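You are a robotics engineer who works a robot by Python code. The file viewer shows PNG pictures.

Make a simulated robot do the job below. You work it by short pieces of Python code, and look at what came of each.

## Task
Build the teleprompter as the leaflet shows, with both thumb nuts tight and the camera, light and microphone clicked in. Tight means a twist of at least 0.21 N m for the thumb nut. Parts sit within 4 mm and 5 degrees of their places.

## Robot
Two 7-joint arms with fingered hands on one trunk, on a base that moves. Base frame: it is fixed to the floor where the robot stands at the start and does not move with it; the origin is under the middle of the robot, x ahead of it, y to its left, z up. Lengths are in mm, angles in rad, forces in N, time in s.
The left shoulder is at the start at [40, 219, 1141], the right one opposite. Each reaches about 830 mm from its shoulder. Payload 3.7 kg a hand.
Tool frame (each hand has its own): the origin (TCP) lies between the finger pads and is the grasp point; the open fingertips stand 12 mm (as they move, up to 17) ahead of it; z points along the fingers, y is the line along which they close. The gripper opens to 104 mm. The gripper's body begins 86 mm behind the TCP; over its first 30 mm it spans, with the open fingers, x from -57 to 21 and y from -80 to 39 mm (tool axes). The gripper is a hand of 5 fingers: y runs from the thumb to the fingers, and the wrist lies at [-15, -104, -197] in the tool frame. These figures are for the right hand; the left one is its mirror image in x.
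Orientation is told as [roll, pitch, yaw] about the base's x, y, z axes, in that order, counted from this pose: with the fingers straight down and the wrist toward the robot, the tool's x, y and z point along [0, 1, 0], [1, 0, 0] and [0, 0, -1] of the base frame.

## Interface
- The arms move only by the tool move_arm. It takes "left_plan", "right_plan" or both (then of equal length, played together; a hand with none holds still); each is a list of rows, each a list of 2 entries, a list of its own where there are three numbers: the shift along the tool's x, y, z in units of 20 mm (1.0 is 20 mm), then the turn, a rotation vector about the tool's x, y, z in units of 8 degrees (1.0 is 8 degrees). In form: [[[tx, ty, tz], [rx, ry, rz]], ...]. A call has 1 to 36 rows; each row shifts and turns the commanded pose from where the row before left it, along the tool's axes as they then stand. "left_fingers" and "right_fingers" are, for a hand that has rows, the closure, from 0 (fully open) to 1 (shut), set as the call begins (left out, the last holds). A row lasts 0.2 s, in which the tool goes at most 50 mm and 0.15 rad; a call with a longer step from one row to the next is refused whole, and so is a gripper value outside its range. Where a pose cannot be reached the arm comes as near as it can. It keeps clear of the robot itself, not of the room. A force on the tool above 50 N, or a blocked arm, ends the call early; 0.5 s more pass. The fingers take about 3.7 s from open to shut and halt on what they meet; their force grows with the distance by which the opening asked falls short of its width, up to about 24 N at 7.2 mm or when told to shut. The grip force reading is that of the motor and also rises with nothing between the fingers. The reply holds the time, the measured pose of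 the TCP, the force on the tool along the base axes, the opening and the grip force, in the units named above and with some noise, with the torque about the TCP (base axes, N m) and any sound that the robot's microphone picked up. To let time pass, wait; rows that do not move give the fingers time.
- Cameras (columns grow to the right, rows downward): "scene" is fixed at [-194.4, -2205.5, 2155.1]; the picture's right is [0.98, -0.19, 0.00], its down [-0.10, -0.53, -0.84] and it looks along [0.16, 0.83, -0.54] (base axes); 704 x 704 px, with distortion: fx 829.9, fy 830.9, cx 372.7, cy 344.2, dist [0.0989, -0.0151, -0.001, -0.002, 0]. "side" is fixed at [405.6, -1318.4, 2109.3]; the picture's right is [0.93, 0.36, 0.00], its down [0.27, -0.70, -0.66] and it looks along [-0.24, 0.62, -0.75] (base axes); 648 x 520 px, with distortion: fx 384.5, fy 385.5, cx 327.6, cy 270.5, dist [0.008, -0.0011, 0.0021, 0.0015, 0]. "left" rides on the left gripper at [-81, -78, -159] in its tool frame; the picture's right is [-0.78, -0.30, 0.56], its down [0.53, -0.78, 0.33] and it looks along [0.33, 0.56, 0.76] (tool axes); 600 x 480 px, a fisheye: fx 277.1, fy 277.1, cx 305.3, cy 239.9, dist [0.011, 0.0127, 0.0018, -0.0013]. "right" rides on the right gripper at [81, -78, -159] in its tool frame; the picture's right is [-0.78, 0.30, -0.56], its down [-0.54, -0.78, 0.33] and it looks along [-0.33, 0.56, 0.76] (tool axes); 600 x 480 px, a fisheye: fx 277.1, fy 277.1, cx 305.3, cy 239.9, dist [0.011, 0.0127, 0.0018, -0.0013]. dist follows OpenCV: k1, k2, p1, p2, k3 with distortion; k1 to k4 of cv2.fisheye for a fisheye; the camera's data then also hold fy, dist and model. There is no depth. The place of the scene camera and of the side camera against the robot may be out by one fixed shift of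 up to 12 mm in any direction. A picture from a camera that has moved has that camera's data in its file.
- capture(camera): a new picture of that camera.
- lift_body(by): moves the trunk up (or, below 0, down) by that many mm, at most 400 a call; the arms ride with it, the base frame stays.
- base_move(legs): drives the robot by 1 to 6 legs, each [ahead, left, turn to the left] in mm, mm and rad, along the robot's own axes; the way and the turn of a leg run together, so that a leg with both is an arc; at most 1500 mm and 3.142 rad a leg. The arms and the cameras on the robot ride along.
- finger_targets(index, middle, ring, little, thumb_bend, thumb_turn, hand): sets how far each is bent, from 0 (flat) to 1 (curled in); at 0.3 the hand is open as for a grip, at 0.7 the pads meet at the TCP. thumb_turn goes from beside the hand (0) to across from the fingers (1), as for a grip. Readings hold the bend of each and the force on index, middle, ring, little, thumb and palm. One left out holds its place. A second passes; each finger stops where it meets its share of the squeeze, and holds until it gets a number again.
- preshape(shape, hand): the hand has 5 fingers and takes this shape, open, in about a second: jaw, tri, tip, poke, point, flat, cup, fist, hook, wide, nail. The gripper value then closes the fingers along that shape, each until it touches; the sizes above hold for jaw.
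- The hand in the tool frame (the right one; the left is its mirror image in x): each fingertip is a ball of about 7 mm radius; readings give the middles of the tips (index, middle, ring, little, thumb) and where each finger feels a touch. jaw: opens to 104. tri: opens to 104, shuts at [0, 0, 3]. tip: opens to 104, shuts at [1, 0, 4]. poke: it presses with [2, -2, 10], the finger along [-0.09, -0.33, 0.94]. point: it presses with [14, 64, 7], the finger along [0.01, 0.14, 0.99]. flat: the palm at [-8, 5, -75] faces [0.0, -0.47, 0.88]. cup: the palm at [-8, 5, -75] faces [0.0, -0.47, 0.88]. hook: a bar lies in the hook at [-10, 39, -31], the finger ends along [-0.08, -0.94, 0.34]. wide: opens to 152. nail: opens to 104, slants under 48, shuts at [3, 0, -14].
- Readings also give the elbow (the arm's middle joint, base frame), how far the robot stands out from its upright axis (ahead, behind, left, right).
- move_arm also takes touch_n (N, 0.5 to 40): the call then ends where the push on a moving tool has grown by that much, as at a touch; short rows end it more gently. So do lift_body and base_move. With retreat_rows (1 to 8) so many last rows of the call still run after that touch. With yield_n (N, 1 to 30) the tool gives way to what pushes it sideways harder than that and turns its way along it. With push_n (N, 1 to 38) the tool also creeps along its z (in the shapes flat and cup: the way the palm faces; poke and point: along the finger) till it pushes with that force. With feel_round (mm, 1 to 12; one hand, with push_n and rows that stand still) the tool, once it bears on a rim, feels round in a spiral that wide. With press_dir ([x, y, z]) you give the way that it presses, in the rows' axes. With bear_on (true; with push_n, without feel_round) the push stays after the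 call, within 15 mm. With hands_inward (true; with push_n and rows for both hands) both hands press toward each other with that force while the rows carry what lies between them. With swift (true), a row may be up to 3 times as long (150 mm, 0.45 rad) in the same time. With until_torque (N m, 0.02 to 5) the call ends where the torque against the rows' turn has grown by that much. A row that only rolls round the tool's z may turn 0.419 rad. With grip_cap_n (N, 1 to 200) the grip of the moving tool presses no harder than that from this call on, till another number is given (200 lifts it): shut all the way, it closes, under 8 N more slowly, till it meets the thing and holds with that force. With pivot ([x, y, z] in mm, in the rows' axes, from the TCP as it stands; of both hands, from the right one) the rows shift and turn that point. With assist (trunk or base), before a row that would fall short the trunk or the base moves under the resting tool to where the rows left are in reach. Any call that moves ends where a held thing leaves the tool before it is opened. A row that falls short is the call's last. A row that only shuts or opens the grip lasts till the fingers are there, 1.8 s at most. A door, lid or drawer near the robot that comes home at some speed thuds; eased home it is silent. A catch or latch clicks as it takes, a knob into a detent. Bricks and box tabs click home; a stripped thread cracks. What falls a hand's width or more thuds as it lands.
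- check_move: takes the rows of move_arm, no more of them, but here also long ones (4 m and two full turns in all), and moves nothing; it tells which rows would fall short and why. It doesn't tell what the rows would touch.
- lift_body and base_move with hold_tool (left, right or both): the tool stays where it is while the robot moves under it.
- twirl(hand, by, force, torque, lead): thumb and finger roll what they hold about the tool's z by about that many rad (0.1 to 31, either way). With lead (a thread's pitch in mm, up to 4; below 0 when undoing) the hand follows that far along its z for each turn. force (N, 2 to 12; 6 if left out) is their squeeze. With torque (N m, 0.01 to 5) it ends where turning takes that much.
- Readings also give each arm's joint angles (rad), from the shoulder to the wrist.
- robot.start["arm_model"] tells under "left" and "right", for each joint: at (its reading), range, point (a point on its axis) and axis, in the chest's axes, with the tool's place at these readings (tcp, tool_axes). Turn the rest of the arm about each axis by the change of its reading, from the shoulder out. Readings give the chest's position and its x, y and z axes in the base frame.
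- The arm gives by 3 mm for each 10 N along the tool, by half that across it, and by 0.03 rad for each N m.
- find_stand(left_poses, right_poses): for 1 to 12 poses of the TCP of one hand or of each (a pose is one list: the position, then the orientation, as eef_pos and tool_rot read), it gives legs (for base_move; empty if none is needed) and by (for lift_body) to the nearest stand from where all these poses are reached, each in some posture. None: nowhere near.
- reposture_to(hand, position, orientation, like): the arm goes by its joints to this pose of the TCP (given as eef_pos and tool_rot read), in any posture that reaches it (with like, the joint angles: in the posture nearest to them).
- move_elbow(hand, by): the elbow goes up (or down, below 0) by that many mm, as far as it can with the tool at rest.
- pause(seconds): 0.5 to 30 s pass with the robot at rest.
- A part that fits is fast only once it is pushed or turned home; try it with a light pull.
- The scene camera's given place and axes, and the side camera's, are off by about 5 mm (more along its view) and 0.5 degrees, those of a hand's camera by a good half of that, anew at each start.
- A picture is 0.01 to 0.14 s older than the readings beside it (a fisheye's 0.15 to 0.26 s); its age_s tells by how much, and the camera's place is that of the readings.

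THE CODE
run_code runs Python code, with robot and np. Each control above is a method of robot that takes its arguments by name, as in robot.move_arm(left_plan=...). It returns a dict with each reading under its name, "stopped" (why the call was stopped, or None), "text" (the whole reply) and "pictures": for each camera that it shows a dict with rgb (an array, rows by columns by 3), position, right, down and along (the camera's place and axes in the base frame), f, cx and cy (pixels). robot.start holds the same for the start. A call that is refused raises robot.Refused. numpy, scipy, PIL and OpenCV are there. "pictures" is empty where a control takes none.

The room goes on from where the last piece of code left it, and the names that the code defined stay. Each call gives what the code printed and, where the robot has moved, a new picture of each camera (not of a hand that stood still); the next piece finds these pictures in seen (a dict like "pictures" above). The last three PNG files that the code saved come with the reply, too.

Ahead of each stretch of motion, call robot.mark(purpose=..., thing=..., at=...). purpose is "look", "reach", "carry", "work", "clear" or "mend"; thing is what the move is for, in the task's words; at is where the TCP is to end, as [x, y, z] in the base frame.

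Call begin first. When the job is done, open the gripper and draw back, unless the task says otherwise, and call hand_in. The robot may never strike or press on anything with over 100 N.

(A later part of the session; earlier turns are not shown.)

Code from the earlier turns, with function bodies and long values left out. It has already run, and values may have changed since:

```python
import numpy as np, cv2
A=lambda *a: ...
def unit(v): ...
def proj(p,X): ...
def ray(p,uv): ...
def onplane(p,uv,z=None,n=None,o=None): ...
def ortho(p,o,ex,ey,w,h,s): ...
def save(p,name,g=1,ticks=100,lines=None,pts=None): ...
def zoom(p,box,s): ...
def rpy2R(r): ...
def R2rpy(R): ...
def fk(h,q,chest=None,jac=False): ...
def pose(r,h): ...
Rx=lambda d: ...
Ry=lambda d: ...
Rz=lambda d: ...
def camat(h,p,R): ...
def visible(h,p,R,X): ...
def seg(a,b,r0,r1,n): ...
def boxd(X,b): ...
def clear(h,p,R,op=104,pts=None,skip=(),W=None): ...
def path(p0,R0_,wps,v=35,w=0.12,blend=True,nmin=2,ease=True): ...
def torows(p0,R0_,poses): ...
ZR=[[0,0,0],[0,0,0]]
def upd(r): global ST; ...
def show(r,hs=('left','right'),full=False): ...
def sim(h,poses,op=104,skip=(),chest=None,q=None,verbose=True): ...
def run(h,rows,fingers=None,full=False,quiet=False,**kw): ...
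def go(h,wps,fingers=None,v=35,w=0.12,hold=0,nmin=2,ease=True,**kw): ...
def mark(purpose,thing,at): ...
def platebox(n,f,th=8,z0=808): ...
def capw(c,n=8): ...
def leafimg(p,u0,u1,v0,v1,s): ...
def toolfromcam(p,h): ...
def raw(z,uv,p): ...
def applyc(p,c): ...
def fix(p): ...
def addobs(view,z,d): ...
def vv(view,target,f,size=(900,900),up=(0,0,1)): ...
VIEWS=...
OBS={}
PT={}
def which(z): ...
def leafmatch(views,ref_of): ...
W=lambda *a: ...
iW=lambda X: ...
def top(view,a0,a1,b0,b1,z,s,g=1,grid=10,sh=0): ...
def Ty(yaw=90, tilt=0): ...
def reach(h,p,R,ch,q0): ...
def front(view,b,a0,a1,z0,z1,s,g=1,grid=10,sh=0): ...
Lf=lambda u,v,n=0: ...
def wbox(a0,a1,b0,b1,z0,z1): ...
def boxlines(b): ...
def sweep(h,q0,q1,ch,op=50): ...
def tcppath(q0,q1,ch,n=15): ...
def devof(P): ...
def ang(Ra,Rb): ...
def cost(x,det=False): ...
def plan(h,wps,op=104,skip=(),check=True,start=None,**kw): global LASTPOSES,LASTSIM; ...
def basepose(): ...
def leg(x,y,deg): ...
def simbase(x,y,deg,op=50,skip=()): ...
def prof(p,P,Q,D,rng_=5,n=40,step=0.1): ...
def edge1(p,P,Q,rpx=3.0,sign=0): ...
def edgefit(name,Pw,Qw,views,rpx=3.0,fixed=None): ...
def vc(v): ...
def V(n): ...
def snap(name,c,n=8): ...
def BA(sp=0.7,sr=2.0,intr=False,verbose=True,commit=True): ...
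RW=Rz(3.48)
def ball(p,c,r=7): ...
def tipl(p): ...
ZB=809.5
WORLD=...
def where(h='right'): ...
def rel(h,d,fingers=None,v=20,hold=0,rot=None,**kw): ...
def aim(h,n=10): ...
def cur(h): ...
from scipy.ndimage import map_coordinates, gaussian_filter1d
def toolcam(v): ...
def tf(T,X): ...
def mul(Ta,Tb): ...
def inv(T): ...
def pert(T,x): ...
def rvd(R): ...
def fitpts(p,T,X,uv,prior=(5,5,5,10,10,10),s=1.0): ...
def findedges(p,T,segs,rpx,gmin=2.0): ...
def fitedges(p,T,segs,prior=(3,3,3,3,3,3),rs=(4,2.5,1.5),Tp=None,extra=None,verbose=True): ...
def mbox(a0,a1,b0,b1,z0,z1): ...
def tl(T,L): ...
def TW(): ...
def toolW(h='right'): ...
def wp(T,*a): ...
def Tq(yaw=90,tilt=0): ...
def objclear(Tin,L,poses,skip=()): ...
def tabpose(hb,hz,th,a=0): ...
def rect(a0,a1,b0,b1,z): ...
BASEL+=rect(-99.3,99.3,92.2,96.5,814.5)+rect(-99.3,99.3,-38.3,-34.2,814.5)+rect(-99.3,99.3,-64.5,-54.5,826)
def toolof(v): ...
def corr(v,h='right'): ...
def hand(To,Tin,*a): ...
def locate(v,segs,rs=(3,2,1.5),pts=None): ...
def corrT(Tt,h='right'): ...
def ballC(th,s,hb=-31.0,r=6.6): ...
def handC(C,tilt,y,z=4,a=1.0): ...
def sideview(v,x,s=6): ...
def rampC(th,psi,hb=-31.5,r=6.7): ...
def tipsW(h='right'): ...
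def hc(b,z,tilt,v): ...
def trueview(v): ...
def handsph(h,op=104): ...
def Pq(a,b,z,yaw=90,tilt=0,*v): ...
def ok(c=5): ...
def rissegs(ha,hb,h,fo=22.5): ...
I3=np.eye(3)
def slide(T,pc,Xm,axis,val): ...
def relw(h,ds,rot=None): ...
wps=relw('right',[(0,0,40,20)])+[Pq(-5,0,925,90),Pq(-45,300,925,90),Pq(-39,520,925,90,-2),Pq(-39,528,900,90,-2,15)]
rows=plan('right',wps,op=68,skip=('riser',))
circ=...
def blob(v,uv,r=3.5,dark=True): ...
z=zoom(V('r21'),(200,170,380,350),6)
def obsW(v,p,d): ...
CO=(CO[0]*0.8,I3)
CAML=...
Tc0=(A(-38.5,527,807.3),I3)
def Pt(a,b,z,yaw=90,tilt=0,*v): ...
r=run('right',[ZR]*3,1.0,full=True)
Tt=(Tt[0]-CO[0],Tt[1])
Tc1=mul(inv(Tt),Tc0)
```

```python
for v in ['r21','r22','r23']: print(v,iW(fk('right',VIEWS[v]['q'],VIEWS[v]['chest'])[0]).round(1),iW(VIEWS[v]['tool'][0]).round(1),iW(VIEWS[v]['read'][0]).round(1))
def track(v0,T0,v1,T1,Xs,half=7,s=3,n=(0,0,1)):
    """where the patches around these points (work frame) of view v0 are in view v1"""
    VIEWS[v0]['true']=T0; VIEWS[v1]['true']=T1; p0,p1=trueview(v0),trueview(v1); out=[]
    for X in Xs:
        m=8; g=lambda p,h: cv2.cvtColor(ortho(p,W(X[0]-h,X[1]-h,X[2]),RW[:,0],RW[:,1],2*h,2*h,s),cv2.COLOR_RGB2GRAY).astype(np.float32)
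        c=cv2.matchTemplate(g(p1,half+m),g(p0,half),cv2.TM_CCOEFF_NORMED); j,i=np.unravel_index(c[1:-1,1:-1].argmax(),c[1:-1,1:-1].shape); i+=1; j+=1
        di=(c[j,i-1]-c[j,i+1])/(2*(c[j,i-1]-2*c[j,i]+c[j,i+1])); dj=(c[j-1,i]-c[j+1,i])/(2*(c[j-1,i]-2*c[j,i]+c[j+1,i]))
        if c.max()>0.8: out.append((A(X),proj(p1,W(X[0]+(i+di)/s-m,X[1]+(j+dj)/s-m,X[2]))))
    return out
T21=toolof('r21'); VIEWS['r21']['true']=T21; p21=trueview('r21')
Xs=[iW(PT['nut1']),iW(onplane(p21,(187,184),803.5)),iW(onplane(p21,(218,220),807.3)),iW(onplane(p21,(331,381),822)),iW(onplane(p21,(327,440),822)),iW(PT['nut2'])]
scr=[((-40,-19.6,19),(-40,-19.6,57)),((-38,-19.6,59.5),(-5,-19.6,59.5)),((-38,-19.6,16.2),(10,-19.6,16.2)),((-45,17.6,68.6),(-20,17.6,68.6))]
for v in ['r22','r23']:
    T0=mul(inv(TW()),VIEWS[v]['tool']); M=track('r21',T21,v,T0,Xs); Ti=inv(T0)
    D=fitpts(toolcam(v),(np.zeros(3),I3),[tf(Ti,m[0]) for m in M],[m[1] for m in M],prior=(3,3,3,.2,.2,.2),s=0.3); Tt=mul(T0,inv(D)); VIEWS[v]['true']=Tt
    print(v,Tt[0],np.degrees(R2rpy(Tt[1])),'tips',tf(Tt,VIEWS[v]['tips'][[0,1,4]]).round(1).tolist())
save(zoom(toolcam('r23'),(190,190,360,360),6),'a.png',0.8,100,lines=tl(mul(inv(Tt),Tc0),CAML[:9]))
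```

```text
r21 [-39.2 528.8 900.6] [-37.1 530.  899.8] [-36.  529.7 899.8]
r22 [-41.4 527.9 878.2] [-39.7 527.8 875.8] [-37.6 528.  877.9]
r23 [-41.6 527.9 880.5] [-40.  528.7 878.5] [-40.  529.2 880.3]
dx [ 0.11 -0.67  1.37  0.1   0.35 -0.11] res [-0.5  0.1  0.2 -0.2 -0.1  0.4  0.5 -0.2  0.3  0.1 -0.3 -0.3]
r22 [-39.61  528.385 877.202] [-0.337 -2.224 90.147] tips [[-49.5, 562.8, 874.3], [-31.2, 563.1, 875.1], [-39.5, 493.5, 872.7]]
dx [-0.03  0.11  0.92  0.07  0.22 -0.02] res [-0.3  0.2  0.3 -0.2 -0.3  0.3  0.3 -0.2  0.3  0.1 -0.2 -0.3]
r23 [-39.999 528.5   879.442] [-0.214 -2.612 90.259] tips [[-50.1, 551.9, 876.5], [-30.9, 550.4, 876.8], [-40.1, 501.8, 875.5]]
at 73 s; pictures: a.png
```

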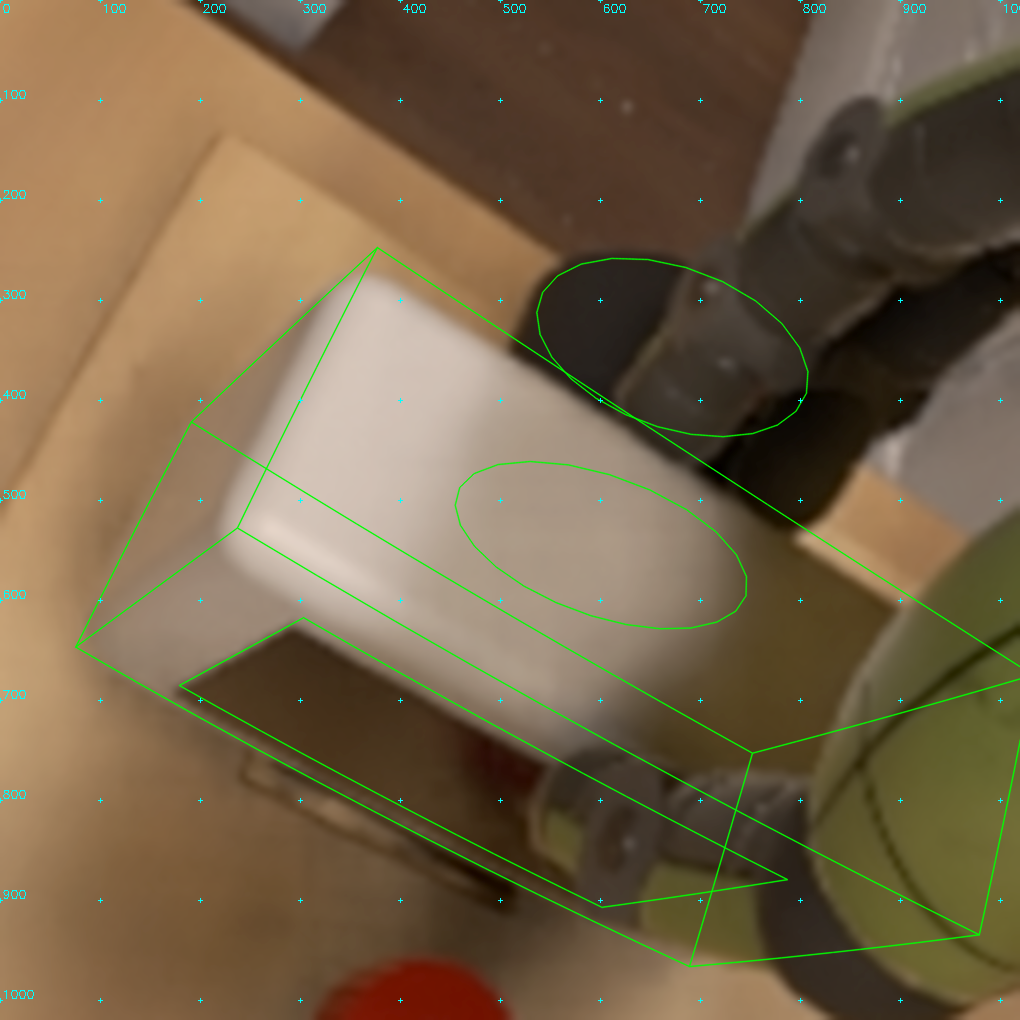

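```python
mark('mend','camera',W(-38.5,527.5,866))
r=run('right',[[[0,0,-0.3],[0,0,0]]]+[ZR]*3,0.4); print(where())
wps=relw('right',[(0,0,22,15)])+[Pt(-38,527.5,908,45),Pt(-38,527.5,900,0)]
rows=plan('right',wps,op=62,skip=('cam','lens'),w=0.14)
if r['right_opening']>46 and ok(8):
    r=run('right',rows); r=upd(robot.preshape(shape='wide',hand='right')); show(r,('right',),True); print(where()); snap('r24','right')
    save(zoom(toolcam('r24'),(170,160,400,420),4),'a.png',0.8,100,lines=tl(mul(inv(toolW()),Tc0),CAML[:9]))
```

```text
t 74.7 stopped: None
  right pos [669.3 247.4 879.7] rot [-0.001 -0.032  1.637] F [-0.2 -0.2  0.8] T [0.01 0.   0.  ] open 64.4 grip 0.1 ff [0.  0.1 0.  0.  0.1 0. ]
     q [ 1.323  0.346 -1.45   1.623  1.295 -0.939  0.068] margin 0.75 chest [ 272.6  -16.1 1139.1]
  > left_mean force: [0.35, 0.08, -0.23]
  > right_mean force: [-0.19, 0.53, 0.26]
  > right joints allow a turn about the tool's z of: [2.967, -1.745]
(array([-39.1, 526.5, 880.1]), array([-0.01, -1.82, 90.32]))
right rows 15 clear (13.3, 'lid', 15, 10) ikerr 0.0 margin 0.23 q [ 1.47 -0.01 -1.6   1.57  0.87 -1.77  1.9 ]
check: every row is in reach
t 78.2 stopped: None
  right pos [669.7 247.6 899.4] rot [-0.002  0.001  0.053] F [-0.1  0.3 -0.7] T [ 0.02 -0.01 -0.01] open 63.2 grip 0.0 ff [0.  0.1 0.  0.1 0.  0. ]
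     q [ 1.379 -0.012 -1.497  1.581  0.756 -1.862  1.841] margin 0.15 chest [ 272.2  -15.6 1138.7]
  > right joints allow a turn about the tool's z of: [1.222, -3.316]
t 79.1 stopped: None
  right pos [669.7 247.6 899.3] rot [-0.001  0.     0.056] F [ 0.   0.9 -0.3] T [ 0.03 -0.05 -0.02] open 150.8 grip 0.1 ff [0.  0.  0.1 0.1 0.  0. ]
     q [ 1.377 -0.01  -1.497  1.581  0.756 -1.861  1.84 ] margin 0.15 chest [ 272.2  -15.6 1138.7]
     tips [[7.4, 80.7, -13.0], [-11.2, 81.7, -13.4], [-28.1, 73.8, -10.9], [-45.7, 69.1, -29.1], [-0.3, -82.4, -14.0]] bend [0.15 0.16 0.2  0.15 0.   1.  ]
(array([-38.8, 526.4, 900. ]), array([-0.06,  0.03, -0.27]))
at 79 s; pictures: scene, right, side, a.png
```

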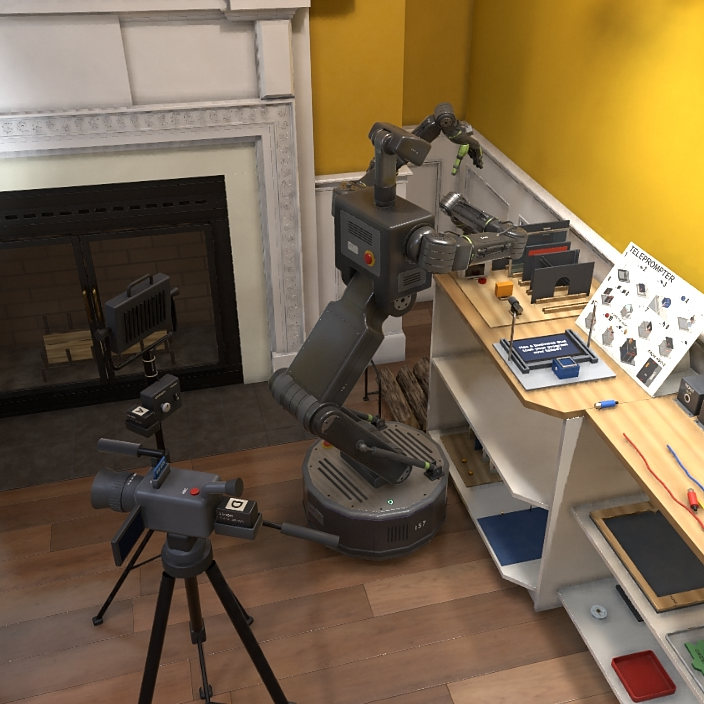

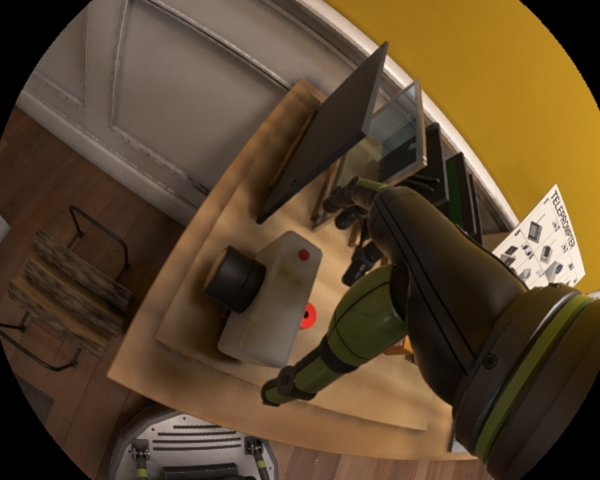

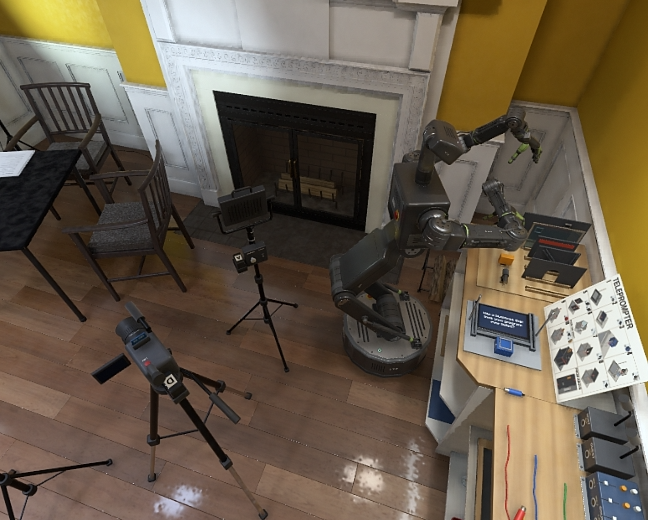

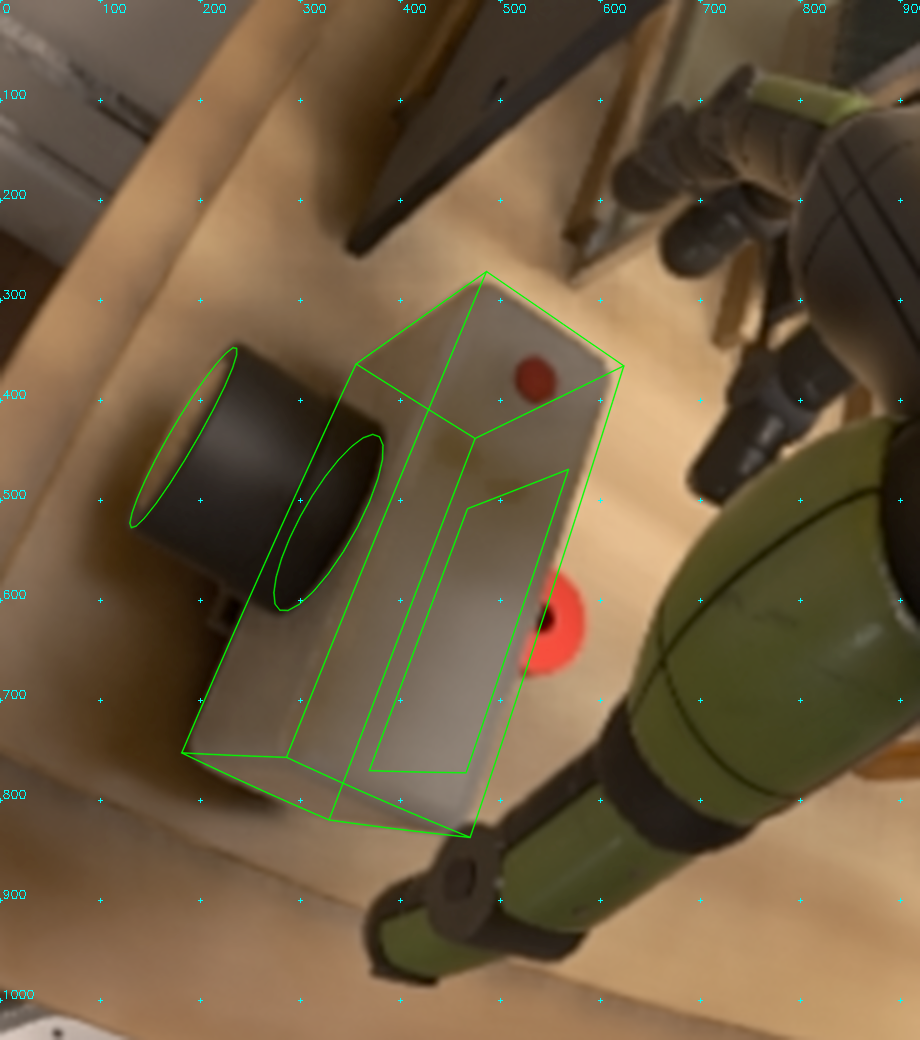

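```python
mark('reach','camera',W(-38.5,527.5,868))
r=go('right',[Pq(-38.2,527.8,867.5,0)],0.15,v=14,full=True); print(where())
snap('r25','right')
r=run('right',[ZR]*3,1.0,full=True); print(where())
snap('r26','right'); Tc1=mul(inv(toolW()),Tc0)
for v,n in (('r25','a.png'),('r26','b.png')): save(zoom(toolcam(v),(190,180,380,400),5),n,0.7,100,lines=tl(Tc1,CAML[:8]))
```

```text
t 80.7 stopped: None
  right pos [670.1 252.7 866. ] rot [0.002 0.    0.06 ] F [-0.7  0.9 -0.7] T [0.   0.02 0.04] open 129.2 grip 0.1 ff [0.1 0.  0.1 0.  0.  0. ]
     q [ 1.337 -0.016 -1.557  1.548  0.719 -1.792  1.859] margin 0.22 chest [ 272.3  -15.7 1138.8]
     tips [[7.2, 71.2, -5.0], [-10.8, 72.4, -4.3], [-27.9, 71.8, -8.8], [-42.8, 69.4, -27.5], [0.2, -71.7, -4.3]] bend [0.23 0.23 0.22 0.14 0.   1.  ]
  > right joints allow a turn about the tool's z of: [1.222, -3.142]
(array([-38.5, 527.9, 867.4]), array([ 0.11,  0.07, -0.01]))
t 82.8 stopped: None
  right pos [668.3 251.6 868.8] rot [0.003 0.009 0.066] F [-2.7  0.   4.3] T [-0.02  0.31  0.05] open 98.9 grip 23.9 ff [17.8  9.6  0.9  0.  32.5  0. ]
     q [ 1.339 -0.014 -1.55   1.55   0.728 -1.794  1.855] margin 0.21 chest [ 270.9  -16.8 1139.9]
     tips [[5.4, 61.9, 1.0], [-10.7, 59.5, 3.8], [-28.2, 53.8, 0.6], [-42.6, 52.6, -16.1], [0.6, -60.4, 1.0]] bend [0.29 0.3  0.34 0.35 0.37 0.97]
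  > left_mean force: [-0.12, 0.06, 0.02]
  > right_mean force: [-0.63, -0.17, 1.96]
  > right_touch: [[6.9, 55.2, -9.8], [-10.7, 54.1, 4.0], [-22.4, 53.5, -0.9], -, [1.3, -53.2, -7.4]]
  > right joints allow a turn about the tool's z of: [1.222, -3.142]
(array([-38.4, 527.6, 867.8]), array([0.19, 0.53, 0.22]))
at 83 s; pictures: scene, right, side, a.png, b.png
```

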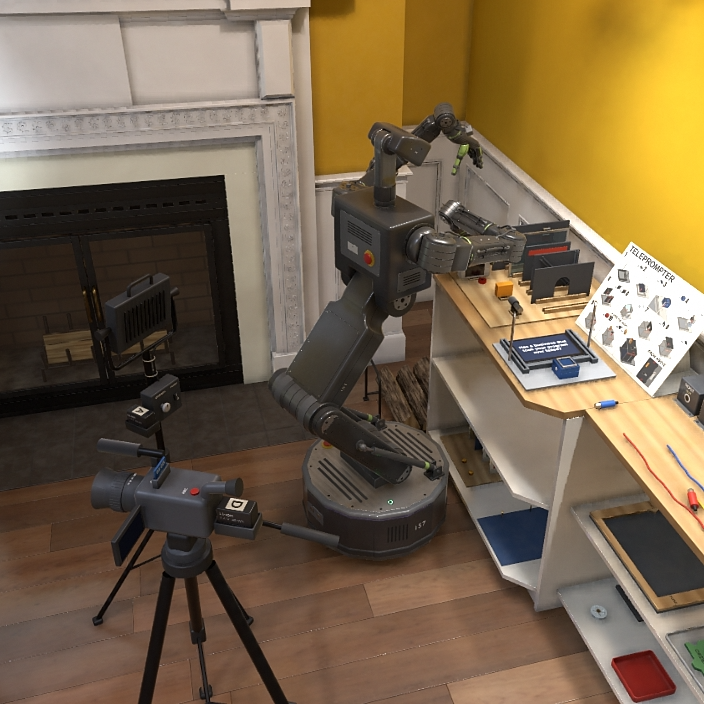

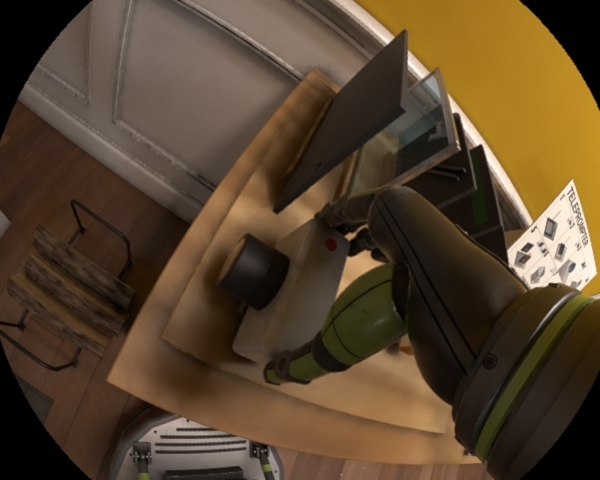

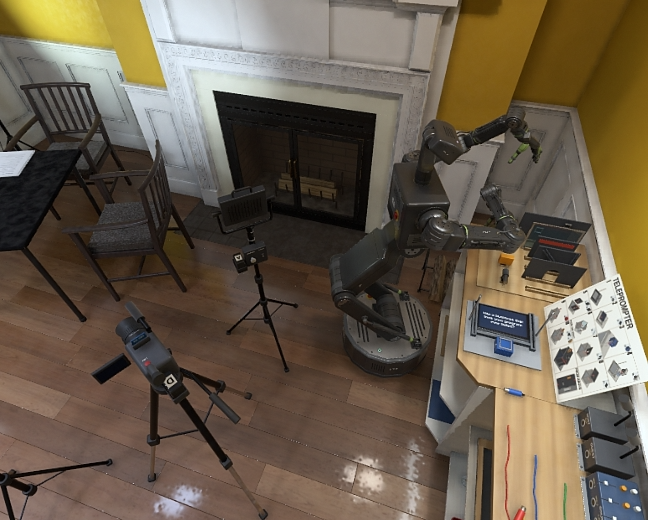

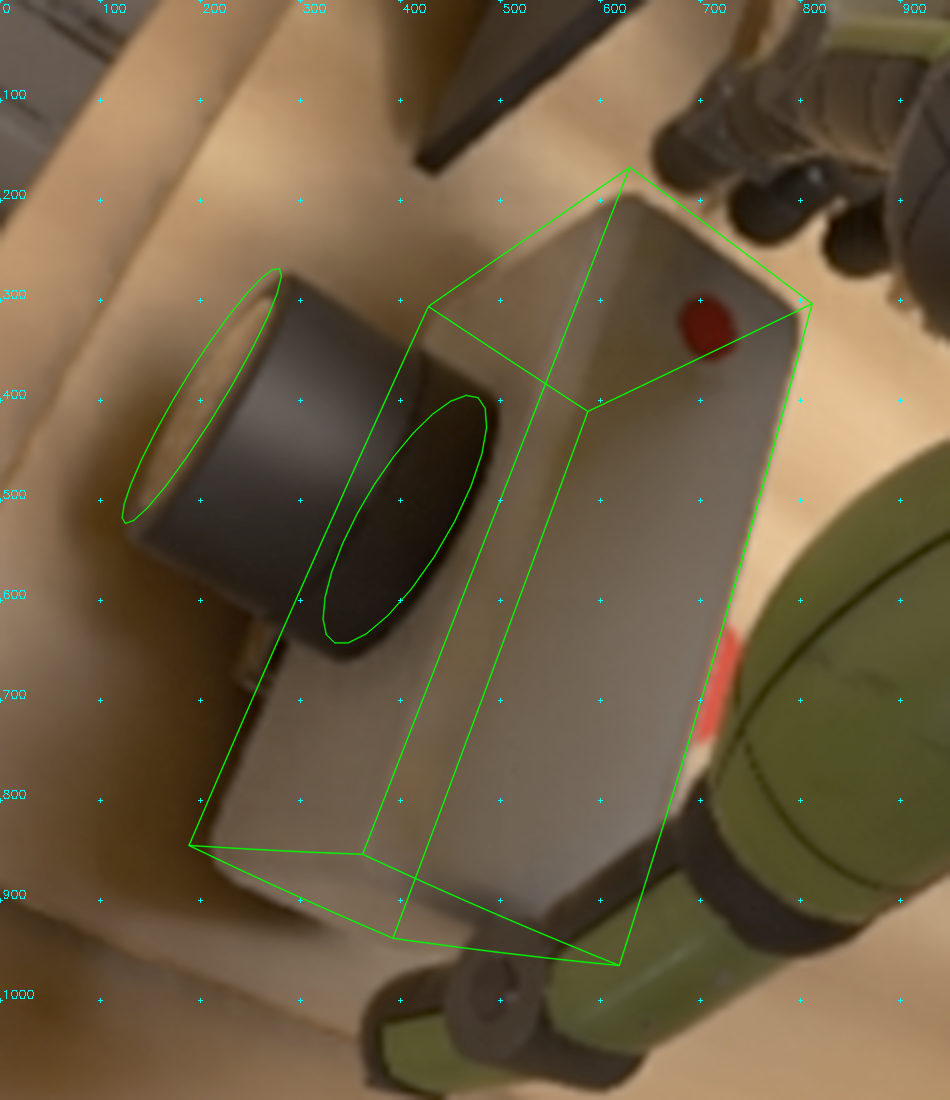

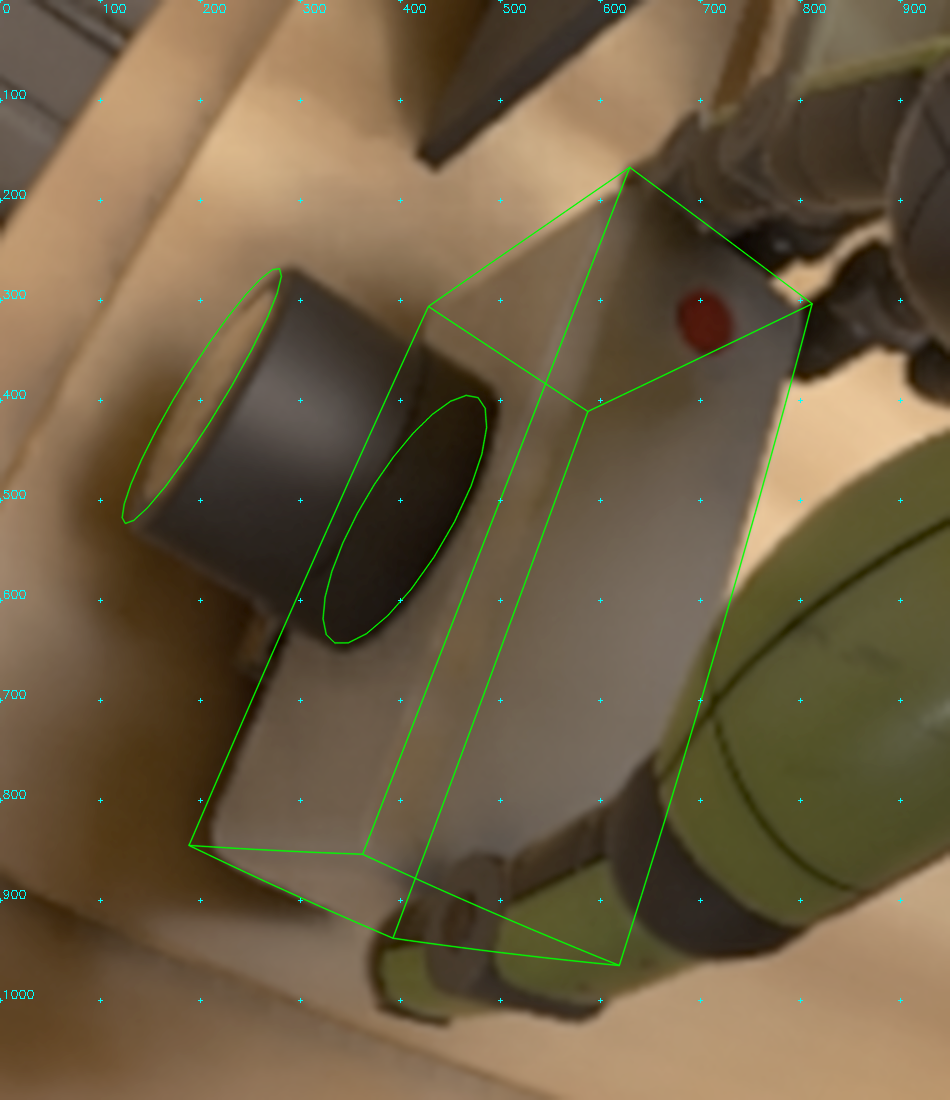

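```python
def sil(P,Q,r,out,c):
    P,Q=A(P),A(Q); n=unit(np.cross(Q-P,(P+Q)/2-c)); n*=np.sign(n@A(out)); return (P+r*n,Q+r*n)
def arc(c,r,ax,t0,t1,n):
    u=A(np.roll(ax,1)); v=np.cross(ax,u); P=[A(c)+r*(np.cos(t)*u+np.sin(t)*v) for t in np.radians(np.linspace(t0,t1,n+1))]; return [(P[i],P[i+1]) for i in range(n)]
def camsegs(T,pc,ha=53.7,hb=19.8,h=70,rl=21.5,yl=53.5,zl=38,rr=4.5):
    c=tf(inv(T),pc['position']); a=ha-rr; b=hb-rr
    return [sil((a,b,14),(a,b,h-8),rr,(1,0,0),c),sil((-a,b,14),(-a,b,45),rr,(-1,0,0),c),sil((-a+3,b,6+rr),(-25,b,6+rr),rr,(0,1,0),c),sil((0,-b,h-rr),(35,-b,h-rr),rr,(0,-1,0),c),
      sil((0,hb+3,zl),(0,yl-3,zl),rl,(1,0,0),c),sil((0,hb+2,zl),(0,hb+10,zl),rl,(-1,0,0),c)]+arc((0,hb,zl),rl,(0,1,0),-95,60,6)+arc((0,yl,zl),rl,(0,1,0),-70,40,4)
def button(v,uv):
    im=VIEWS[v]['rgb']; u=np.round(uv).astype(int); s=im[u[1]-14:u[1]+15,u[0]-14:u[0]+15]; w=np.clip((s[...,0]-s[...,1])/(s[...,0]+s[...,1]+10)-0.3,0,0.1)
    Y,X=np.mgrid[-14:15,-14:15]; return u+A((w*X).sum(),(w*Y).sum())/w.sum()
def fitcam(v,T,prior=(3,3,1,3,3,3),rs=(5,3,1.5),**kw):
    pc=toolcam(v); B=A(35.7,0,71); ub=button(v,proj(pc,tf(T,B)))
    return fitedges(pc,T,camsegs(T,pc,**kw),prior=prior,rs=rs,extra=lambda T:(proj(pc,tf(T,B))-ub)/0.4)
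CAML=mbox(-53.7,53.7,-19.8,19.8,6,70)+[circ((0,y,38),21.5,(0,1,0)) for y in(19.8,53.5)]+mbox(-18,18,-18,18,0,6)
T24=(A(-38.8,526.4,900.),rpy2R(np.radians([-0.06,0.03,-0.27]))); T25=(A(-38.5,527.9,867.4),rpy2R(np.radians([0.11,0.07,-0.01])))
for v,T in (('r24',T24),('r25',T25),('r26',toolW())):
    Tc=fitcam(v,mul(inv(T),Tc0)); To=mul(T,Tc); print(v,To[0],rvd(To[1]))
Tc2=Tc
mark('carry','camera',W(-38.5,528,900))
r=rel('right',(0,0,30),v=8,hold=3,full=True); snap('r27','right'); print(where())
Tc3=fitcam('r27',Tc2,prior=(3,3,2,6,4,4),rs=(8,5,3,1.5)); To=mul(toolW(),Tc3); print(To[0],rvd(To[1]))
pc=toolcam('r27'); save(zoom(pc,(190,180,380,400),5),'a.png',0.7,100,lines=tl(Tc3,camsegs(Tc3,pc)))
```

```text
edgefit dx [-1.37  0.38  2.22 -1.01  1.11 -0.45] sd [1.23 0.53 0.81 0.54 1.36 0.28] n 26 rms 0.82 per seg [-0.1, -0.2, 0.4, -0.7, 0.5, -1.5, -1.4, -1.5, -1.4, -1.4, 0.5, 0.9, 1.0, 1.1]
r24 [-39.87  527.376 809.516] [-1.006  1.11  -0.451]
edgefit dx [-3.77  0.11  1.54  1.27  3.44 -0.12] sd [0.88 0.42 0.54 0.33 0.91 0.23] n 30 rms 0.52 per seg [-0.0, -0.6, -0.2, 0.4, -0.5, 1.2, -0.4, -0.0, -0.1, -0.5, -0.2, 0.3, 0.4, -0.0]
r25 [-42.27  527.106 808.844] [ 1.266  3.445 -0.12 ]
edgefit dx [-4.73  0.52  2.16  1.39  6.06 -0.63] sd [1.03 0.47 0.76 0.36 1.03 0.25] n 26 rms 0.69 per seg [0.1, -0.3, -0.3, 0.4, -0.3, 0.8, -0.6, -0.1, -0.0, -0.4, 1.9, -0.1]
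r26 [-43.23  527.515 809.458] [ 1.388  6.055 -0.629]
t 84.7 stopped: None
  right pos [670.4 251.3 897.9] rot [0.    0.001 0.06 ] F [ 0.  -0.6 -2.2] T [-0.05  0.    0.  ] open 98.8 grip 24.1 ff [18.5  9.9  1.1  0.  28.9  0.1]
     q [ 1.379 -0.017 -1.504  1.569  0.756 -1.847  1.838] margin 0.16 chest [ 273.2  -13.5 1137.7]
     tips [[6.7, 63.1, 0.5], [-10.7, 59.5, 3.8], [-28.2, 53.8, 0.6], [-42.6, 52.6, -16.1], [0.6, -60.4, 1.0]] bend [0.28 0.3  0.34 0.35 0.37 0.97]
  > left_mean force: [0.13, 0.31, -0.23]
  > right_mean force: [0.26, 0.38, -3.03]
  > right_touch: [[6.4, 55.3, -8.9], [-10.7, 57.1, 4.3], [-21.4, 54.4, -1.4], -, [0.4, -53.4, -6.3]]
  > right joints allow a turn about the tool's z of: [1.222, -3.142]
(array([-38.4, 527.4, 897.3]), array([ 0.05,  0.08, -0.01]))
edgefit dx [-3.09  0.14  2.99 -1.71  1.86 -0.37] sd [0.87 0.42 0.59 0.36 0.9  0.24] n 29 rms 0.68 per seg [-0.1, -0.4, -0.3, 0.9, -0.4, -0.6, -0.7, -0.4, -0.2, -0.2, -0.5, 0.3, 0.8, 1.1]
[-45.542 527.299 842.222] [-0.449  7.482 -1.123]
at 85 s; pictures: scene, right, side, a.png
```

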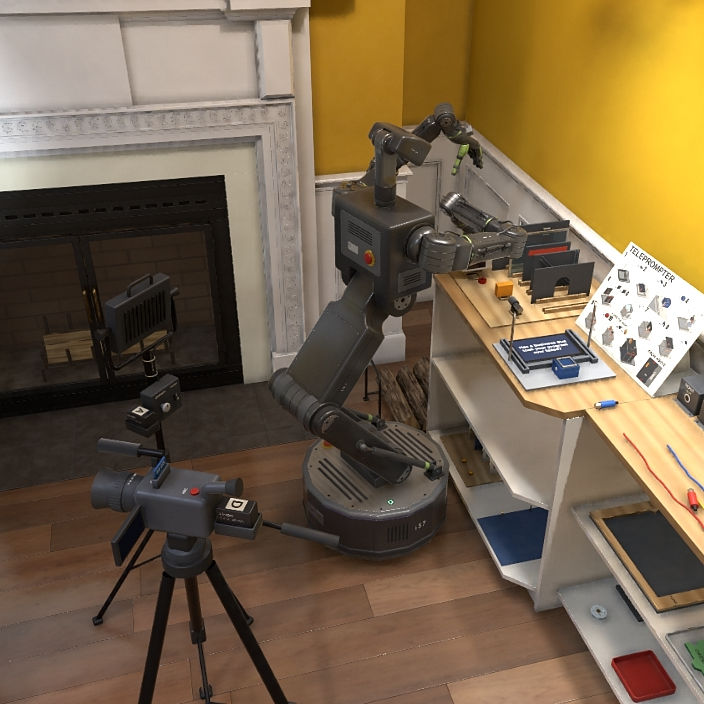

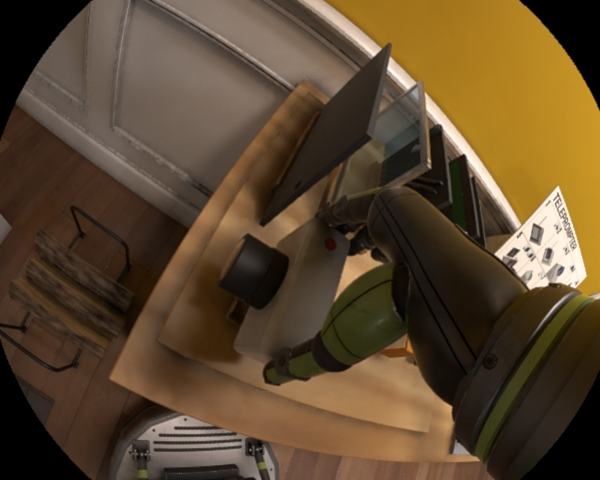

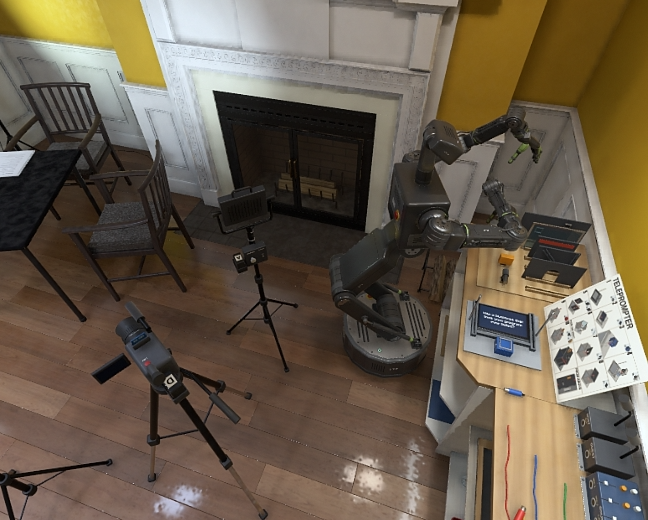

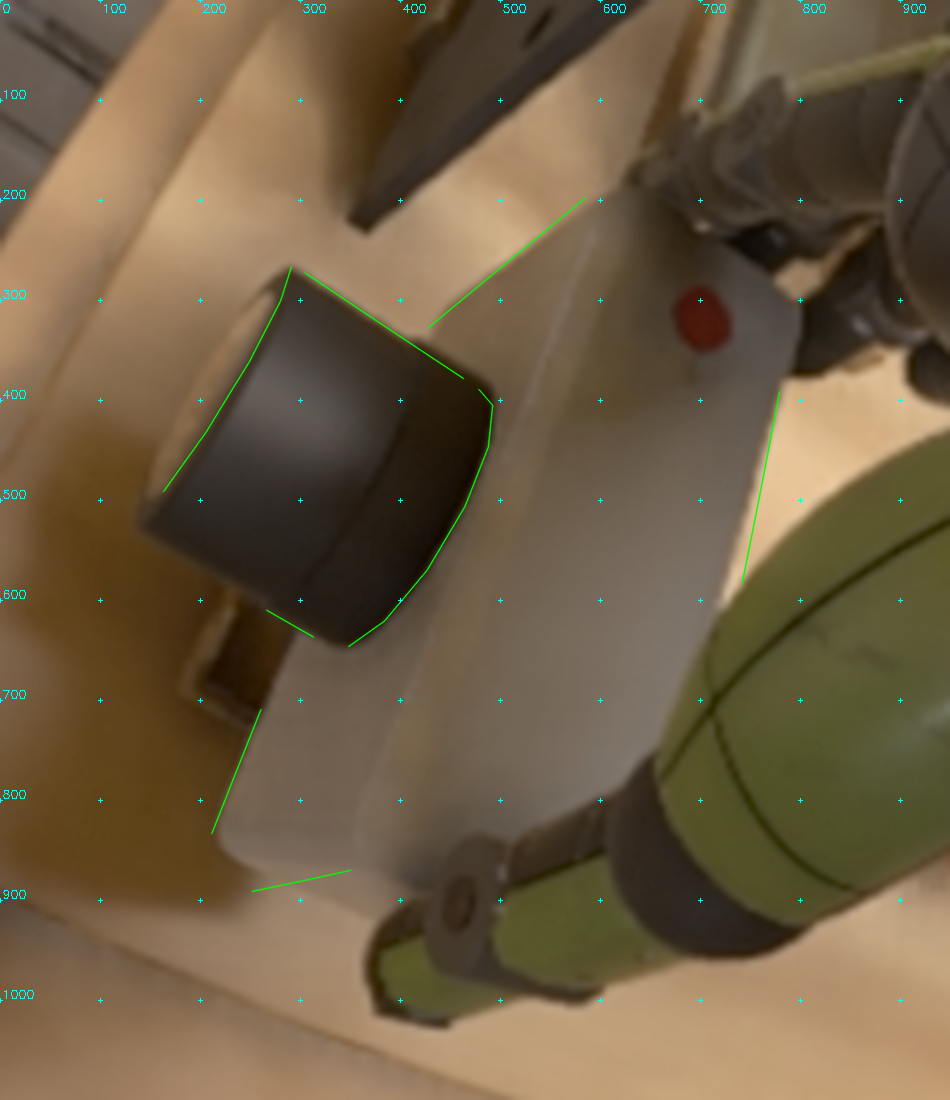

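```python
def camsegs(T,pc,ha=53.7,hb=19.8,h=70,rl=21.3,r2=23,yl=53.5,zl=38,rr=4.5):
    c=tf(inv(T),pc['position']); a=ha-rr; b=hb-rr
    return [sil((a,b,14),(a,b,h-8),rr,(1,0,0),c),sil((-a,b-2,6+rr),(-a,-5,6+rr),rr,(-1,0,0),c),sil((-a+3,b,6+rr),(-25,b,6+rr),rr,(0,1,0),c),sil((0,-b,h-rr),(35,-b,h-rr),rr,(0,-1,0),c),
      sil((0,hb+15,zl),(0,yl-3,zl),rl,(1,0,0),c),sil((0,hb+15,zl),(0,yl-3,zl),rl,(-1,0,0),c),sil((0,hb+2,zl),(0,hb+10,zl),r2,(1,0,0),c),sil((0,hb+1,zl),(0,hb+6,zl),r2,(-1,0,0),c)]+arc((0,hb,zl),r2,(0,1,0),-95,60,6)+arc((0,yl,zl),rl,(0,1,0),-70,40,4)
def learn(p,T,segs,rpx=2.5):
    """short model edges that lie exactly on what this picture shows"""
    X,U,N,si=findedges(p,T,segs,rpx); out=[]
    for x,u,k in zip(X,U,si):
        d=np.linalg.norm(tf(T,x)-p['position']); y=tf(inv(T),p['position']+d*ray(p,u)); t=unit(A(segs[k][1])-A(segs[k][0]))
        L=3.6/np.linalg.norm(proj(p,tf(T,y+t))-proj(p,tf(T,y))); out.append((y-L*t,y+L*t))
    return out
pc=toolcam('r25'); Tc=fitcam('r25',mul(inv(T25),Tc0),prior=(3,3,0.3,.05,.05,1),rs=(4,2.5)); print(mul(T25,Tc)[0]); Tcref=Tc
CS=learn(pc,Tc,camsegs(Tc,pc)); B=A(35.7,0,71); ub=button('r25',proj(pc,tf(Tc,B))); B=tf(inv(Tc),pc['position']+np.linalg.norm(tf(Tc,B)-pc['position'])*ray(pc,ub))
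def trackcam(v,T,rs=(4,2.5,1.5)):
    pc=toolcam(v); ub=button(v,proj(pc,tf(T,B))); top0=tf(Tcref,(0,0,65))
    return fitedges(pc,T,CS,prior=(5,5,3,4,2,3),rs=rs,Tp=Tcref,extra=lambda T:np.r_[(proj(pc,tf(T,B))-ub)/0.2,(tf(T,(0,0,65))-top0-A(0,0,1))/A(1.5,1.5,1)])
Tc2=trackcam('r26',Tcref); Tc3=trackcam('r27',Tc2); To=mul(toolW(),Tc3); print(To[0],rvd(To[1]))
WORLD.pop('cam'); WORLD.pop('lens'); CO=(np.zeros(3),I3)
wps=[hand((A(-42,520,872),I3),Tc3,20),hand((A(-45,440,890),I3),Tc3),hand((A(-30,200,890),I3),Tc3),hand((A(0,40,885),I3),Tc3),hand((A(0,-98,875),I3),Tc3),hand((A(0,-101,854),I3),Tc3,12)]
rows=plan('right',wps,op=104,v=30); m=objclear(Tc3,CAML,LASTPOSES)
if ok() and m>3:
    mark('carry','camera',W(0,-101,906)); r=run('right',rows+[ZR]*2); print(where()); snap('r28','right')
    Tc4=trackcam('r28',Tc3); pc=toolcam('r28')
    save(zoom(pc,(60,100,400,460),3),'a.png',0.7,100,lines=tl(Tc4,CS)+tl(inv(toolW()),BASEL))
```

```text
edgefit dx [-0.65 -1.01  0.5   0.    0.02 -0.07] sd [0.23 0.19 0.36 0.05 0.05 0.19] n 39 rms 0.99 per seg [-0.1, -1.3, -0.5, 0.4, -0.9, -0.1, -0.1, -0.1, -0.6, -0.5, -0.3, -0.3, -0.3, -0.5, 2.2, 1.2, 0.9, 2.7]
[-39.15  525.994 807.799]
edgefit dx [ 2.08 -0.38 -1.7  -0.21 -0.14 -0.13] sd [0.33 0.31 0.29 0.28 0.41 0.18] n 39 rms 0.23 per seg [-0.6, -1.0, 0.2, 0.2, 0.1, 0.1, 0.2, 0.2, 0.1, 0.3, 0.2, 0.4, 0.1, -0.0, -0.0, -0.0, -0.1, -0.1, -0.1, -0.0, 0.1, 0.2, -0.1, -0.1, 0.2, 0.0, -0.1, -0.1, -0.0, -0.1, -0.1, -0.1, 0.1, -0.2, -0.2, -0.1, 0.0, 0.0, 0.1]
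edgefit dx [ 3.62 -1.6  -2.43 -1.53 -1.29  0.02] sd [0.34 0.31 0.31 0.28 0.44 0.19] n 39 rms 0.3 per seg [-0.6, -0.9, 0.2, 0.0, -0.1, 0.2, 0.3, 0.2, 0.2, 0.3, 0.2, 0.2, 0.2, -0.0, -0.0, 0.1, -0.0, -0.4, -0.2, -0.1, 0.6, 0.8, 0.6, -0.1, -0.0, 0.3, 0.1, -0.0, 0.1, -0.0, -0.0, -0.1, 0.3, -0.2, -0.1, -0.2, -0.1, -0.1, -0.3]
[-35.407 523.844 835.239] [-1.583 -1.26  -0.041]
right rows 27 clear (20.6, 'lid', 0, 0) ikerr 21.6 margin 0.03 q [ 1.55  2.14 -1.64  2.17  1.26 -0.91  0.52]
check: right hand would fall short: row 14, 15, 16, 18 (row 14: joint 4 at its end (1 is at the shoulder); short by 20.0 mm and 0.0 rad; another posture of the arm reaches the last pose; with assist the robot looks for a place from which the rows are in reach)
object clear {'table': (36.1, 0), 'mat': (32.3, 0), 'lid': (26.8, 0), 'light': (24.0, 8), 'mic': (33.4, 12), 'riser': (6.5, 26), 'cross': (33.4, 26)}
at 85 s; pictures: scene, side
```

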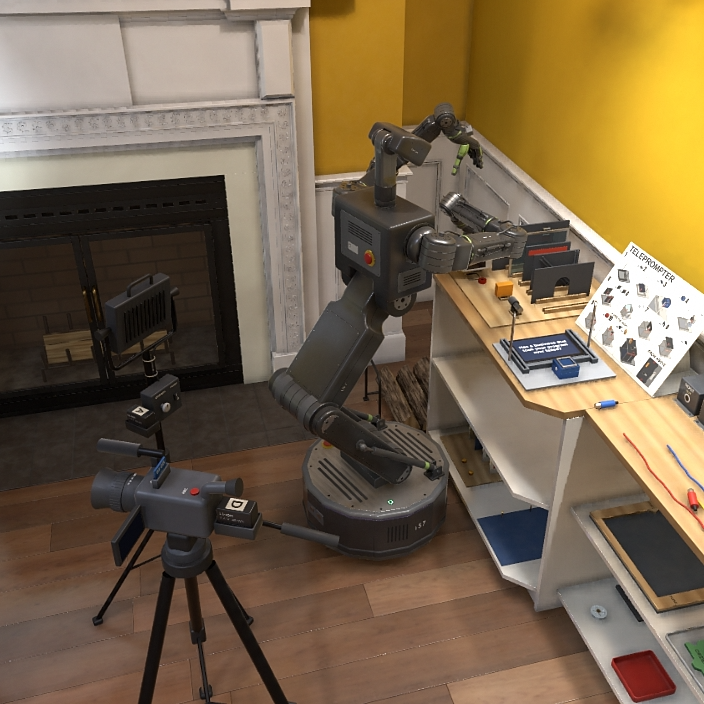

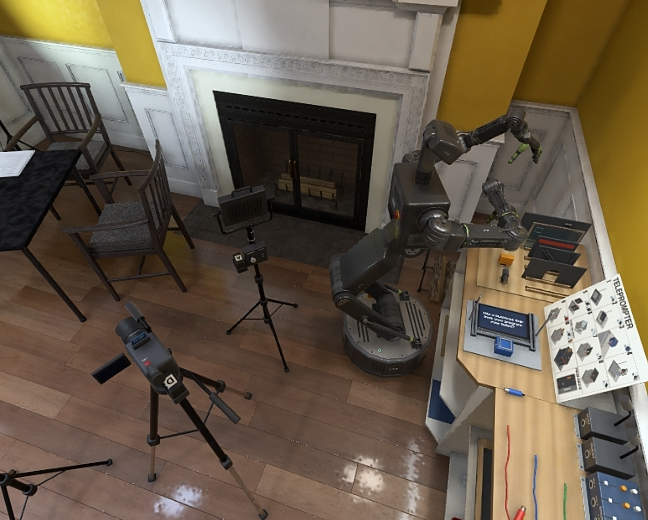

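```python
_fe=fitedges
def fitedges(*a,**k):
    import io,contextlib
    s=io.StringIO()
    with contextlib.redirect_stdout(s): T=_fe(*a,**k)
    print(s.getvalue().strip()[:230]); return T
pc=toolcam('r25'); Tc=fitcam('r25',mul(inv(T25),Tc0),prior=(3,3,0.3,.05,.05,1),rs=(4,2.5),yl=51.6); print(mul(T25,Tc)[0]); Tcref=Tc
CS=learn(pc,Tc,camsegs(Tc,pc,yl=51.6))[2:]; B=A(35.7,0,71); ub=button('r25',proj(pc,tf(Tc,B))); B=tf(inv(Tc),pc['position']+np.linalg.norm(tf(Tc,B)-pc['position'])*ray(pc,ub))
Tc3=trackcam('r27',Tc3); To=mul(toolW(),Tc3); print(To[0],rvd(To[1]))
wps=[hand((A(-40,520,872),I3),Tc3,20),hand((A(-35,440,890),I3),Tc3),hand((A(-20,275,890),I3),Tc3),hand((A(22,170,890),I3),Tc3),hand((A(22,50,885),I3),Tc3),hand((A(0,-98,875),I3),Tc3),hand((A(0,-101,855),I3),Tc3,12)]
rows=plan('right',wps,op=104,v=30); m=objclear(Tc3,CAML,LASTPOSES)
if ok() and m>3:
    mark('carry','camera',W(0,-101,906)); r=run('right',rows+[ZR]*2); print(where()); snap('r28','right')
    Tc4=trackcam('r28',Tc3); pc=toolcam('r28')
    save(zoom(pc,(60,100,400,460),3),'a.png',0.7,100,lines=tl(Tc4,CS)+tl(inv(toolW()),BASEL))
```

```text
edgefit dx [-1.05 -0.55  1.05 -0.01  0.01 -0.23] sd [0.28 0.25 0.45 0.05 0.05 0.22] n 37 rms 0.87 per seg [-0.3, -0.8, -1.0, 0.4, -0.9, -0.3, -0.1, -0.4, -0.9, -0.9, -0.7, -0.7, -0.6, -0.6, 1.2, 1.6, 1.7, 1.5]
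[-39.551 526.447 808.347]
edgefit dx [ 3.78 -1.25 -2.34 -1.26 -1.53  0.22] sd [0.33 0.33 0.32 0.3  0.44 0.22] n 34 rms 0.2 per seg [-0.2, -0.2, -0.2, 0.2, 0.2, 0.2, -0.0, 0.1, 0.0, 0.2, 0.2, -0.1, 0.0, 0.1, -0.2, -0.3, -0.1, 0.6, 0.6, -0.1, 0.0, 0.2, 0.2, 
[-35.656 524.631 835.88 ] [-1.329 -1.505 -0.015]
right rows 27 clear (20.4, 'lid', 0, 0) ikerr 0.0 margin 0.11 q [ 1.48  2.13 -1.6   2.17  1.27 -0.88  0.53]
check: every row is in reach
object clear {'table': (36.8, 0), 'mat': (33.0, 0), 'lid': (26.7, 0), 'light': (24.0, 7), 'mic': (33.0, 9), 'riser': (7.5, 26), 'cross': (34.2, 26)}
t 91.3 stopped: None
  right pos [ 746.9 -374.8  916.5] rot [0.025 0.026 0.06 ] F [-0.1 -0.1 -4.1] T [-0.05  0.    0.  ] open 98.6 grip 23.9 ff [19.2 10.1  1.2  0.  29.9  0. ]
     q [ 1.635  2.133 -1.691  2.178  1.232 -0.967  0.518] margin 0.34 chest [ 272.4  -17.9 1140.1]
  > left_mean force: [-0.17, 0.17, -0.11]
  > right_mean force: [-0.29, 0.08, -3.21]
  > right_touch: [[7.1, 54.6, -9.1], [-10.4, 55.1, 4.2], [-21.9, 54.8, -1.4], -, [1.3, -52.8, -7.4]]
  > right joints allow a turn about the tool's z of: [1.571, -3.491]
(array([  -0.2, -100. ,  915.6]), array([1.43, 1.47, 0.06]))
edgefit dx [ 3.6  -1.12 -1.98 -1.31 -1.9   0.31] sd [0.34 0.34 0.31 0.32 0.44 0.21] n 32 rms 0.2 per seg [-0.1, -0.1, -0.0, 0.5, 0.1, -0.1, -0.4, -0.0, 0.1, 0.3, 0.2, 0.1, 0.2, 0.2, 0.2, -0.3, -0.0, 0.2, 0.1, 0.1, 0.1, 0.3, 0.1, -
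at 91 s; pictures: scene, right, side, a.png
```

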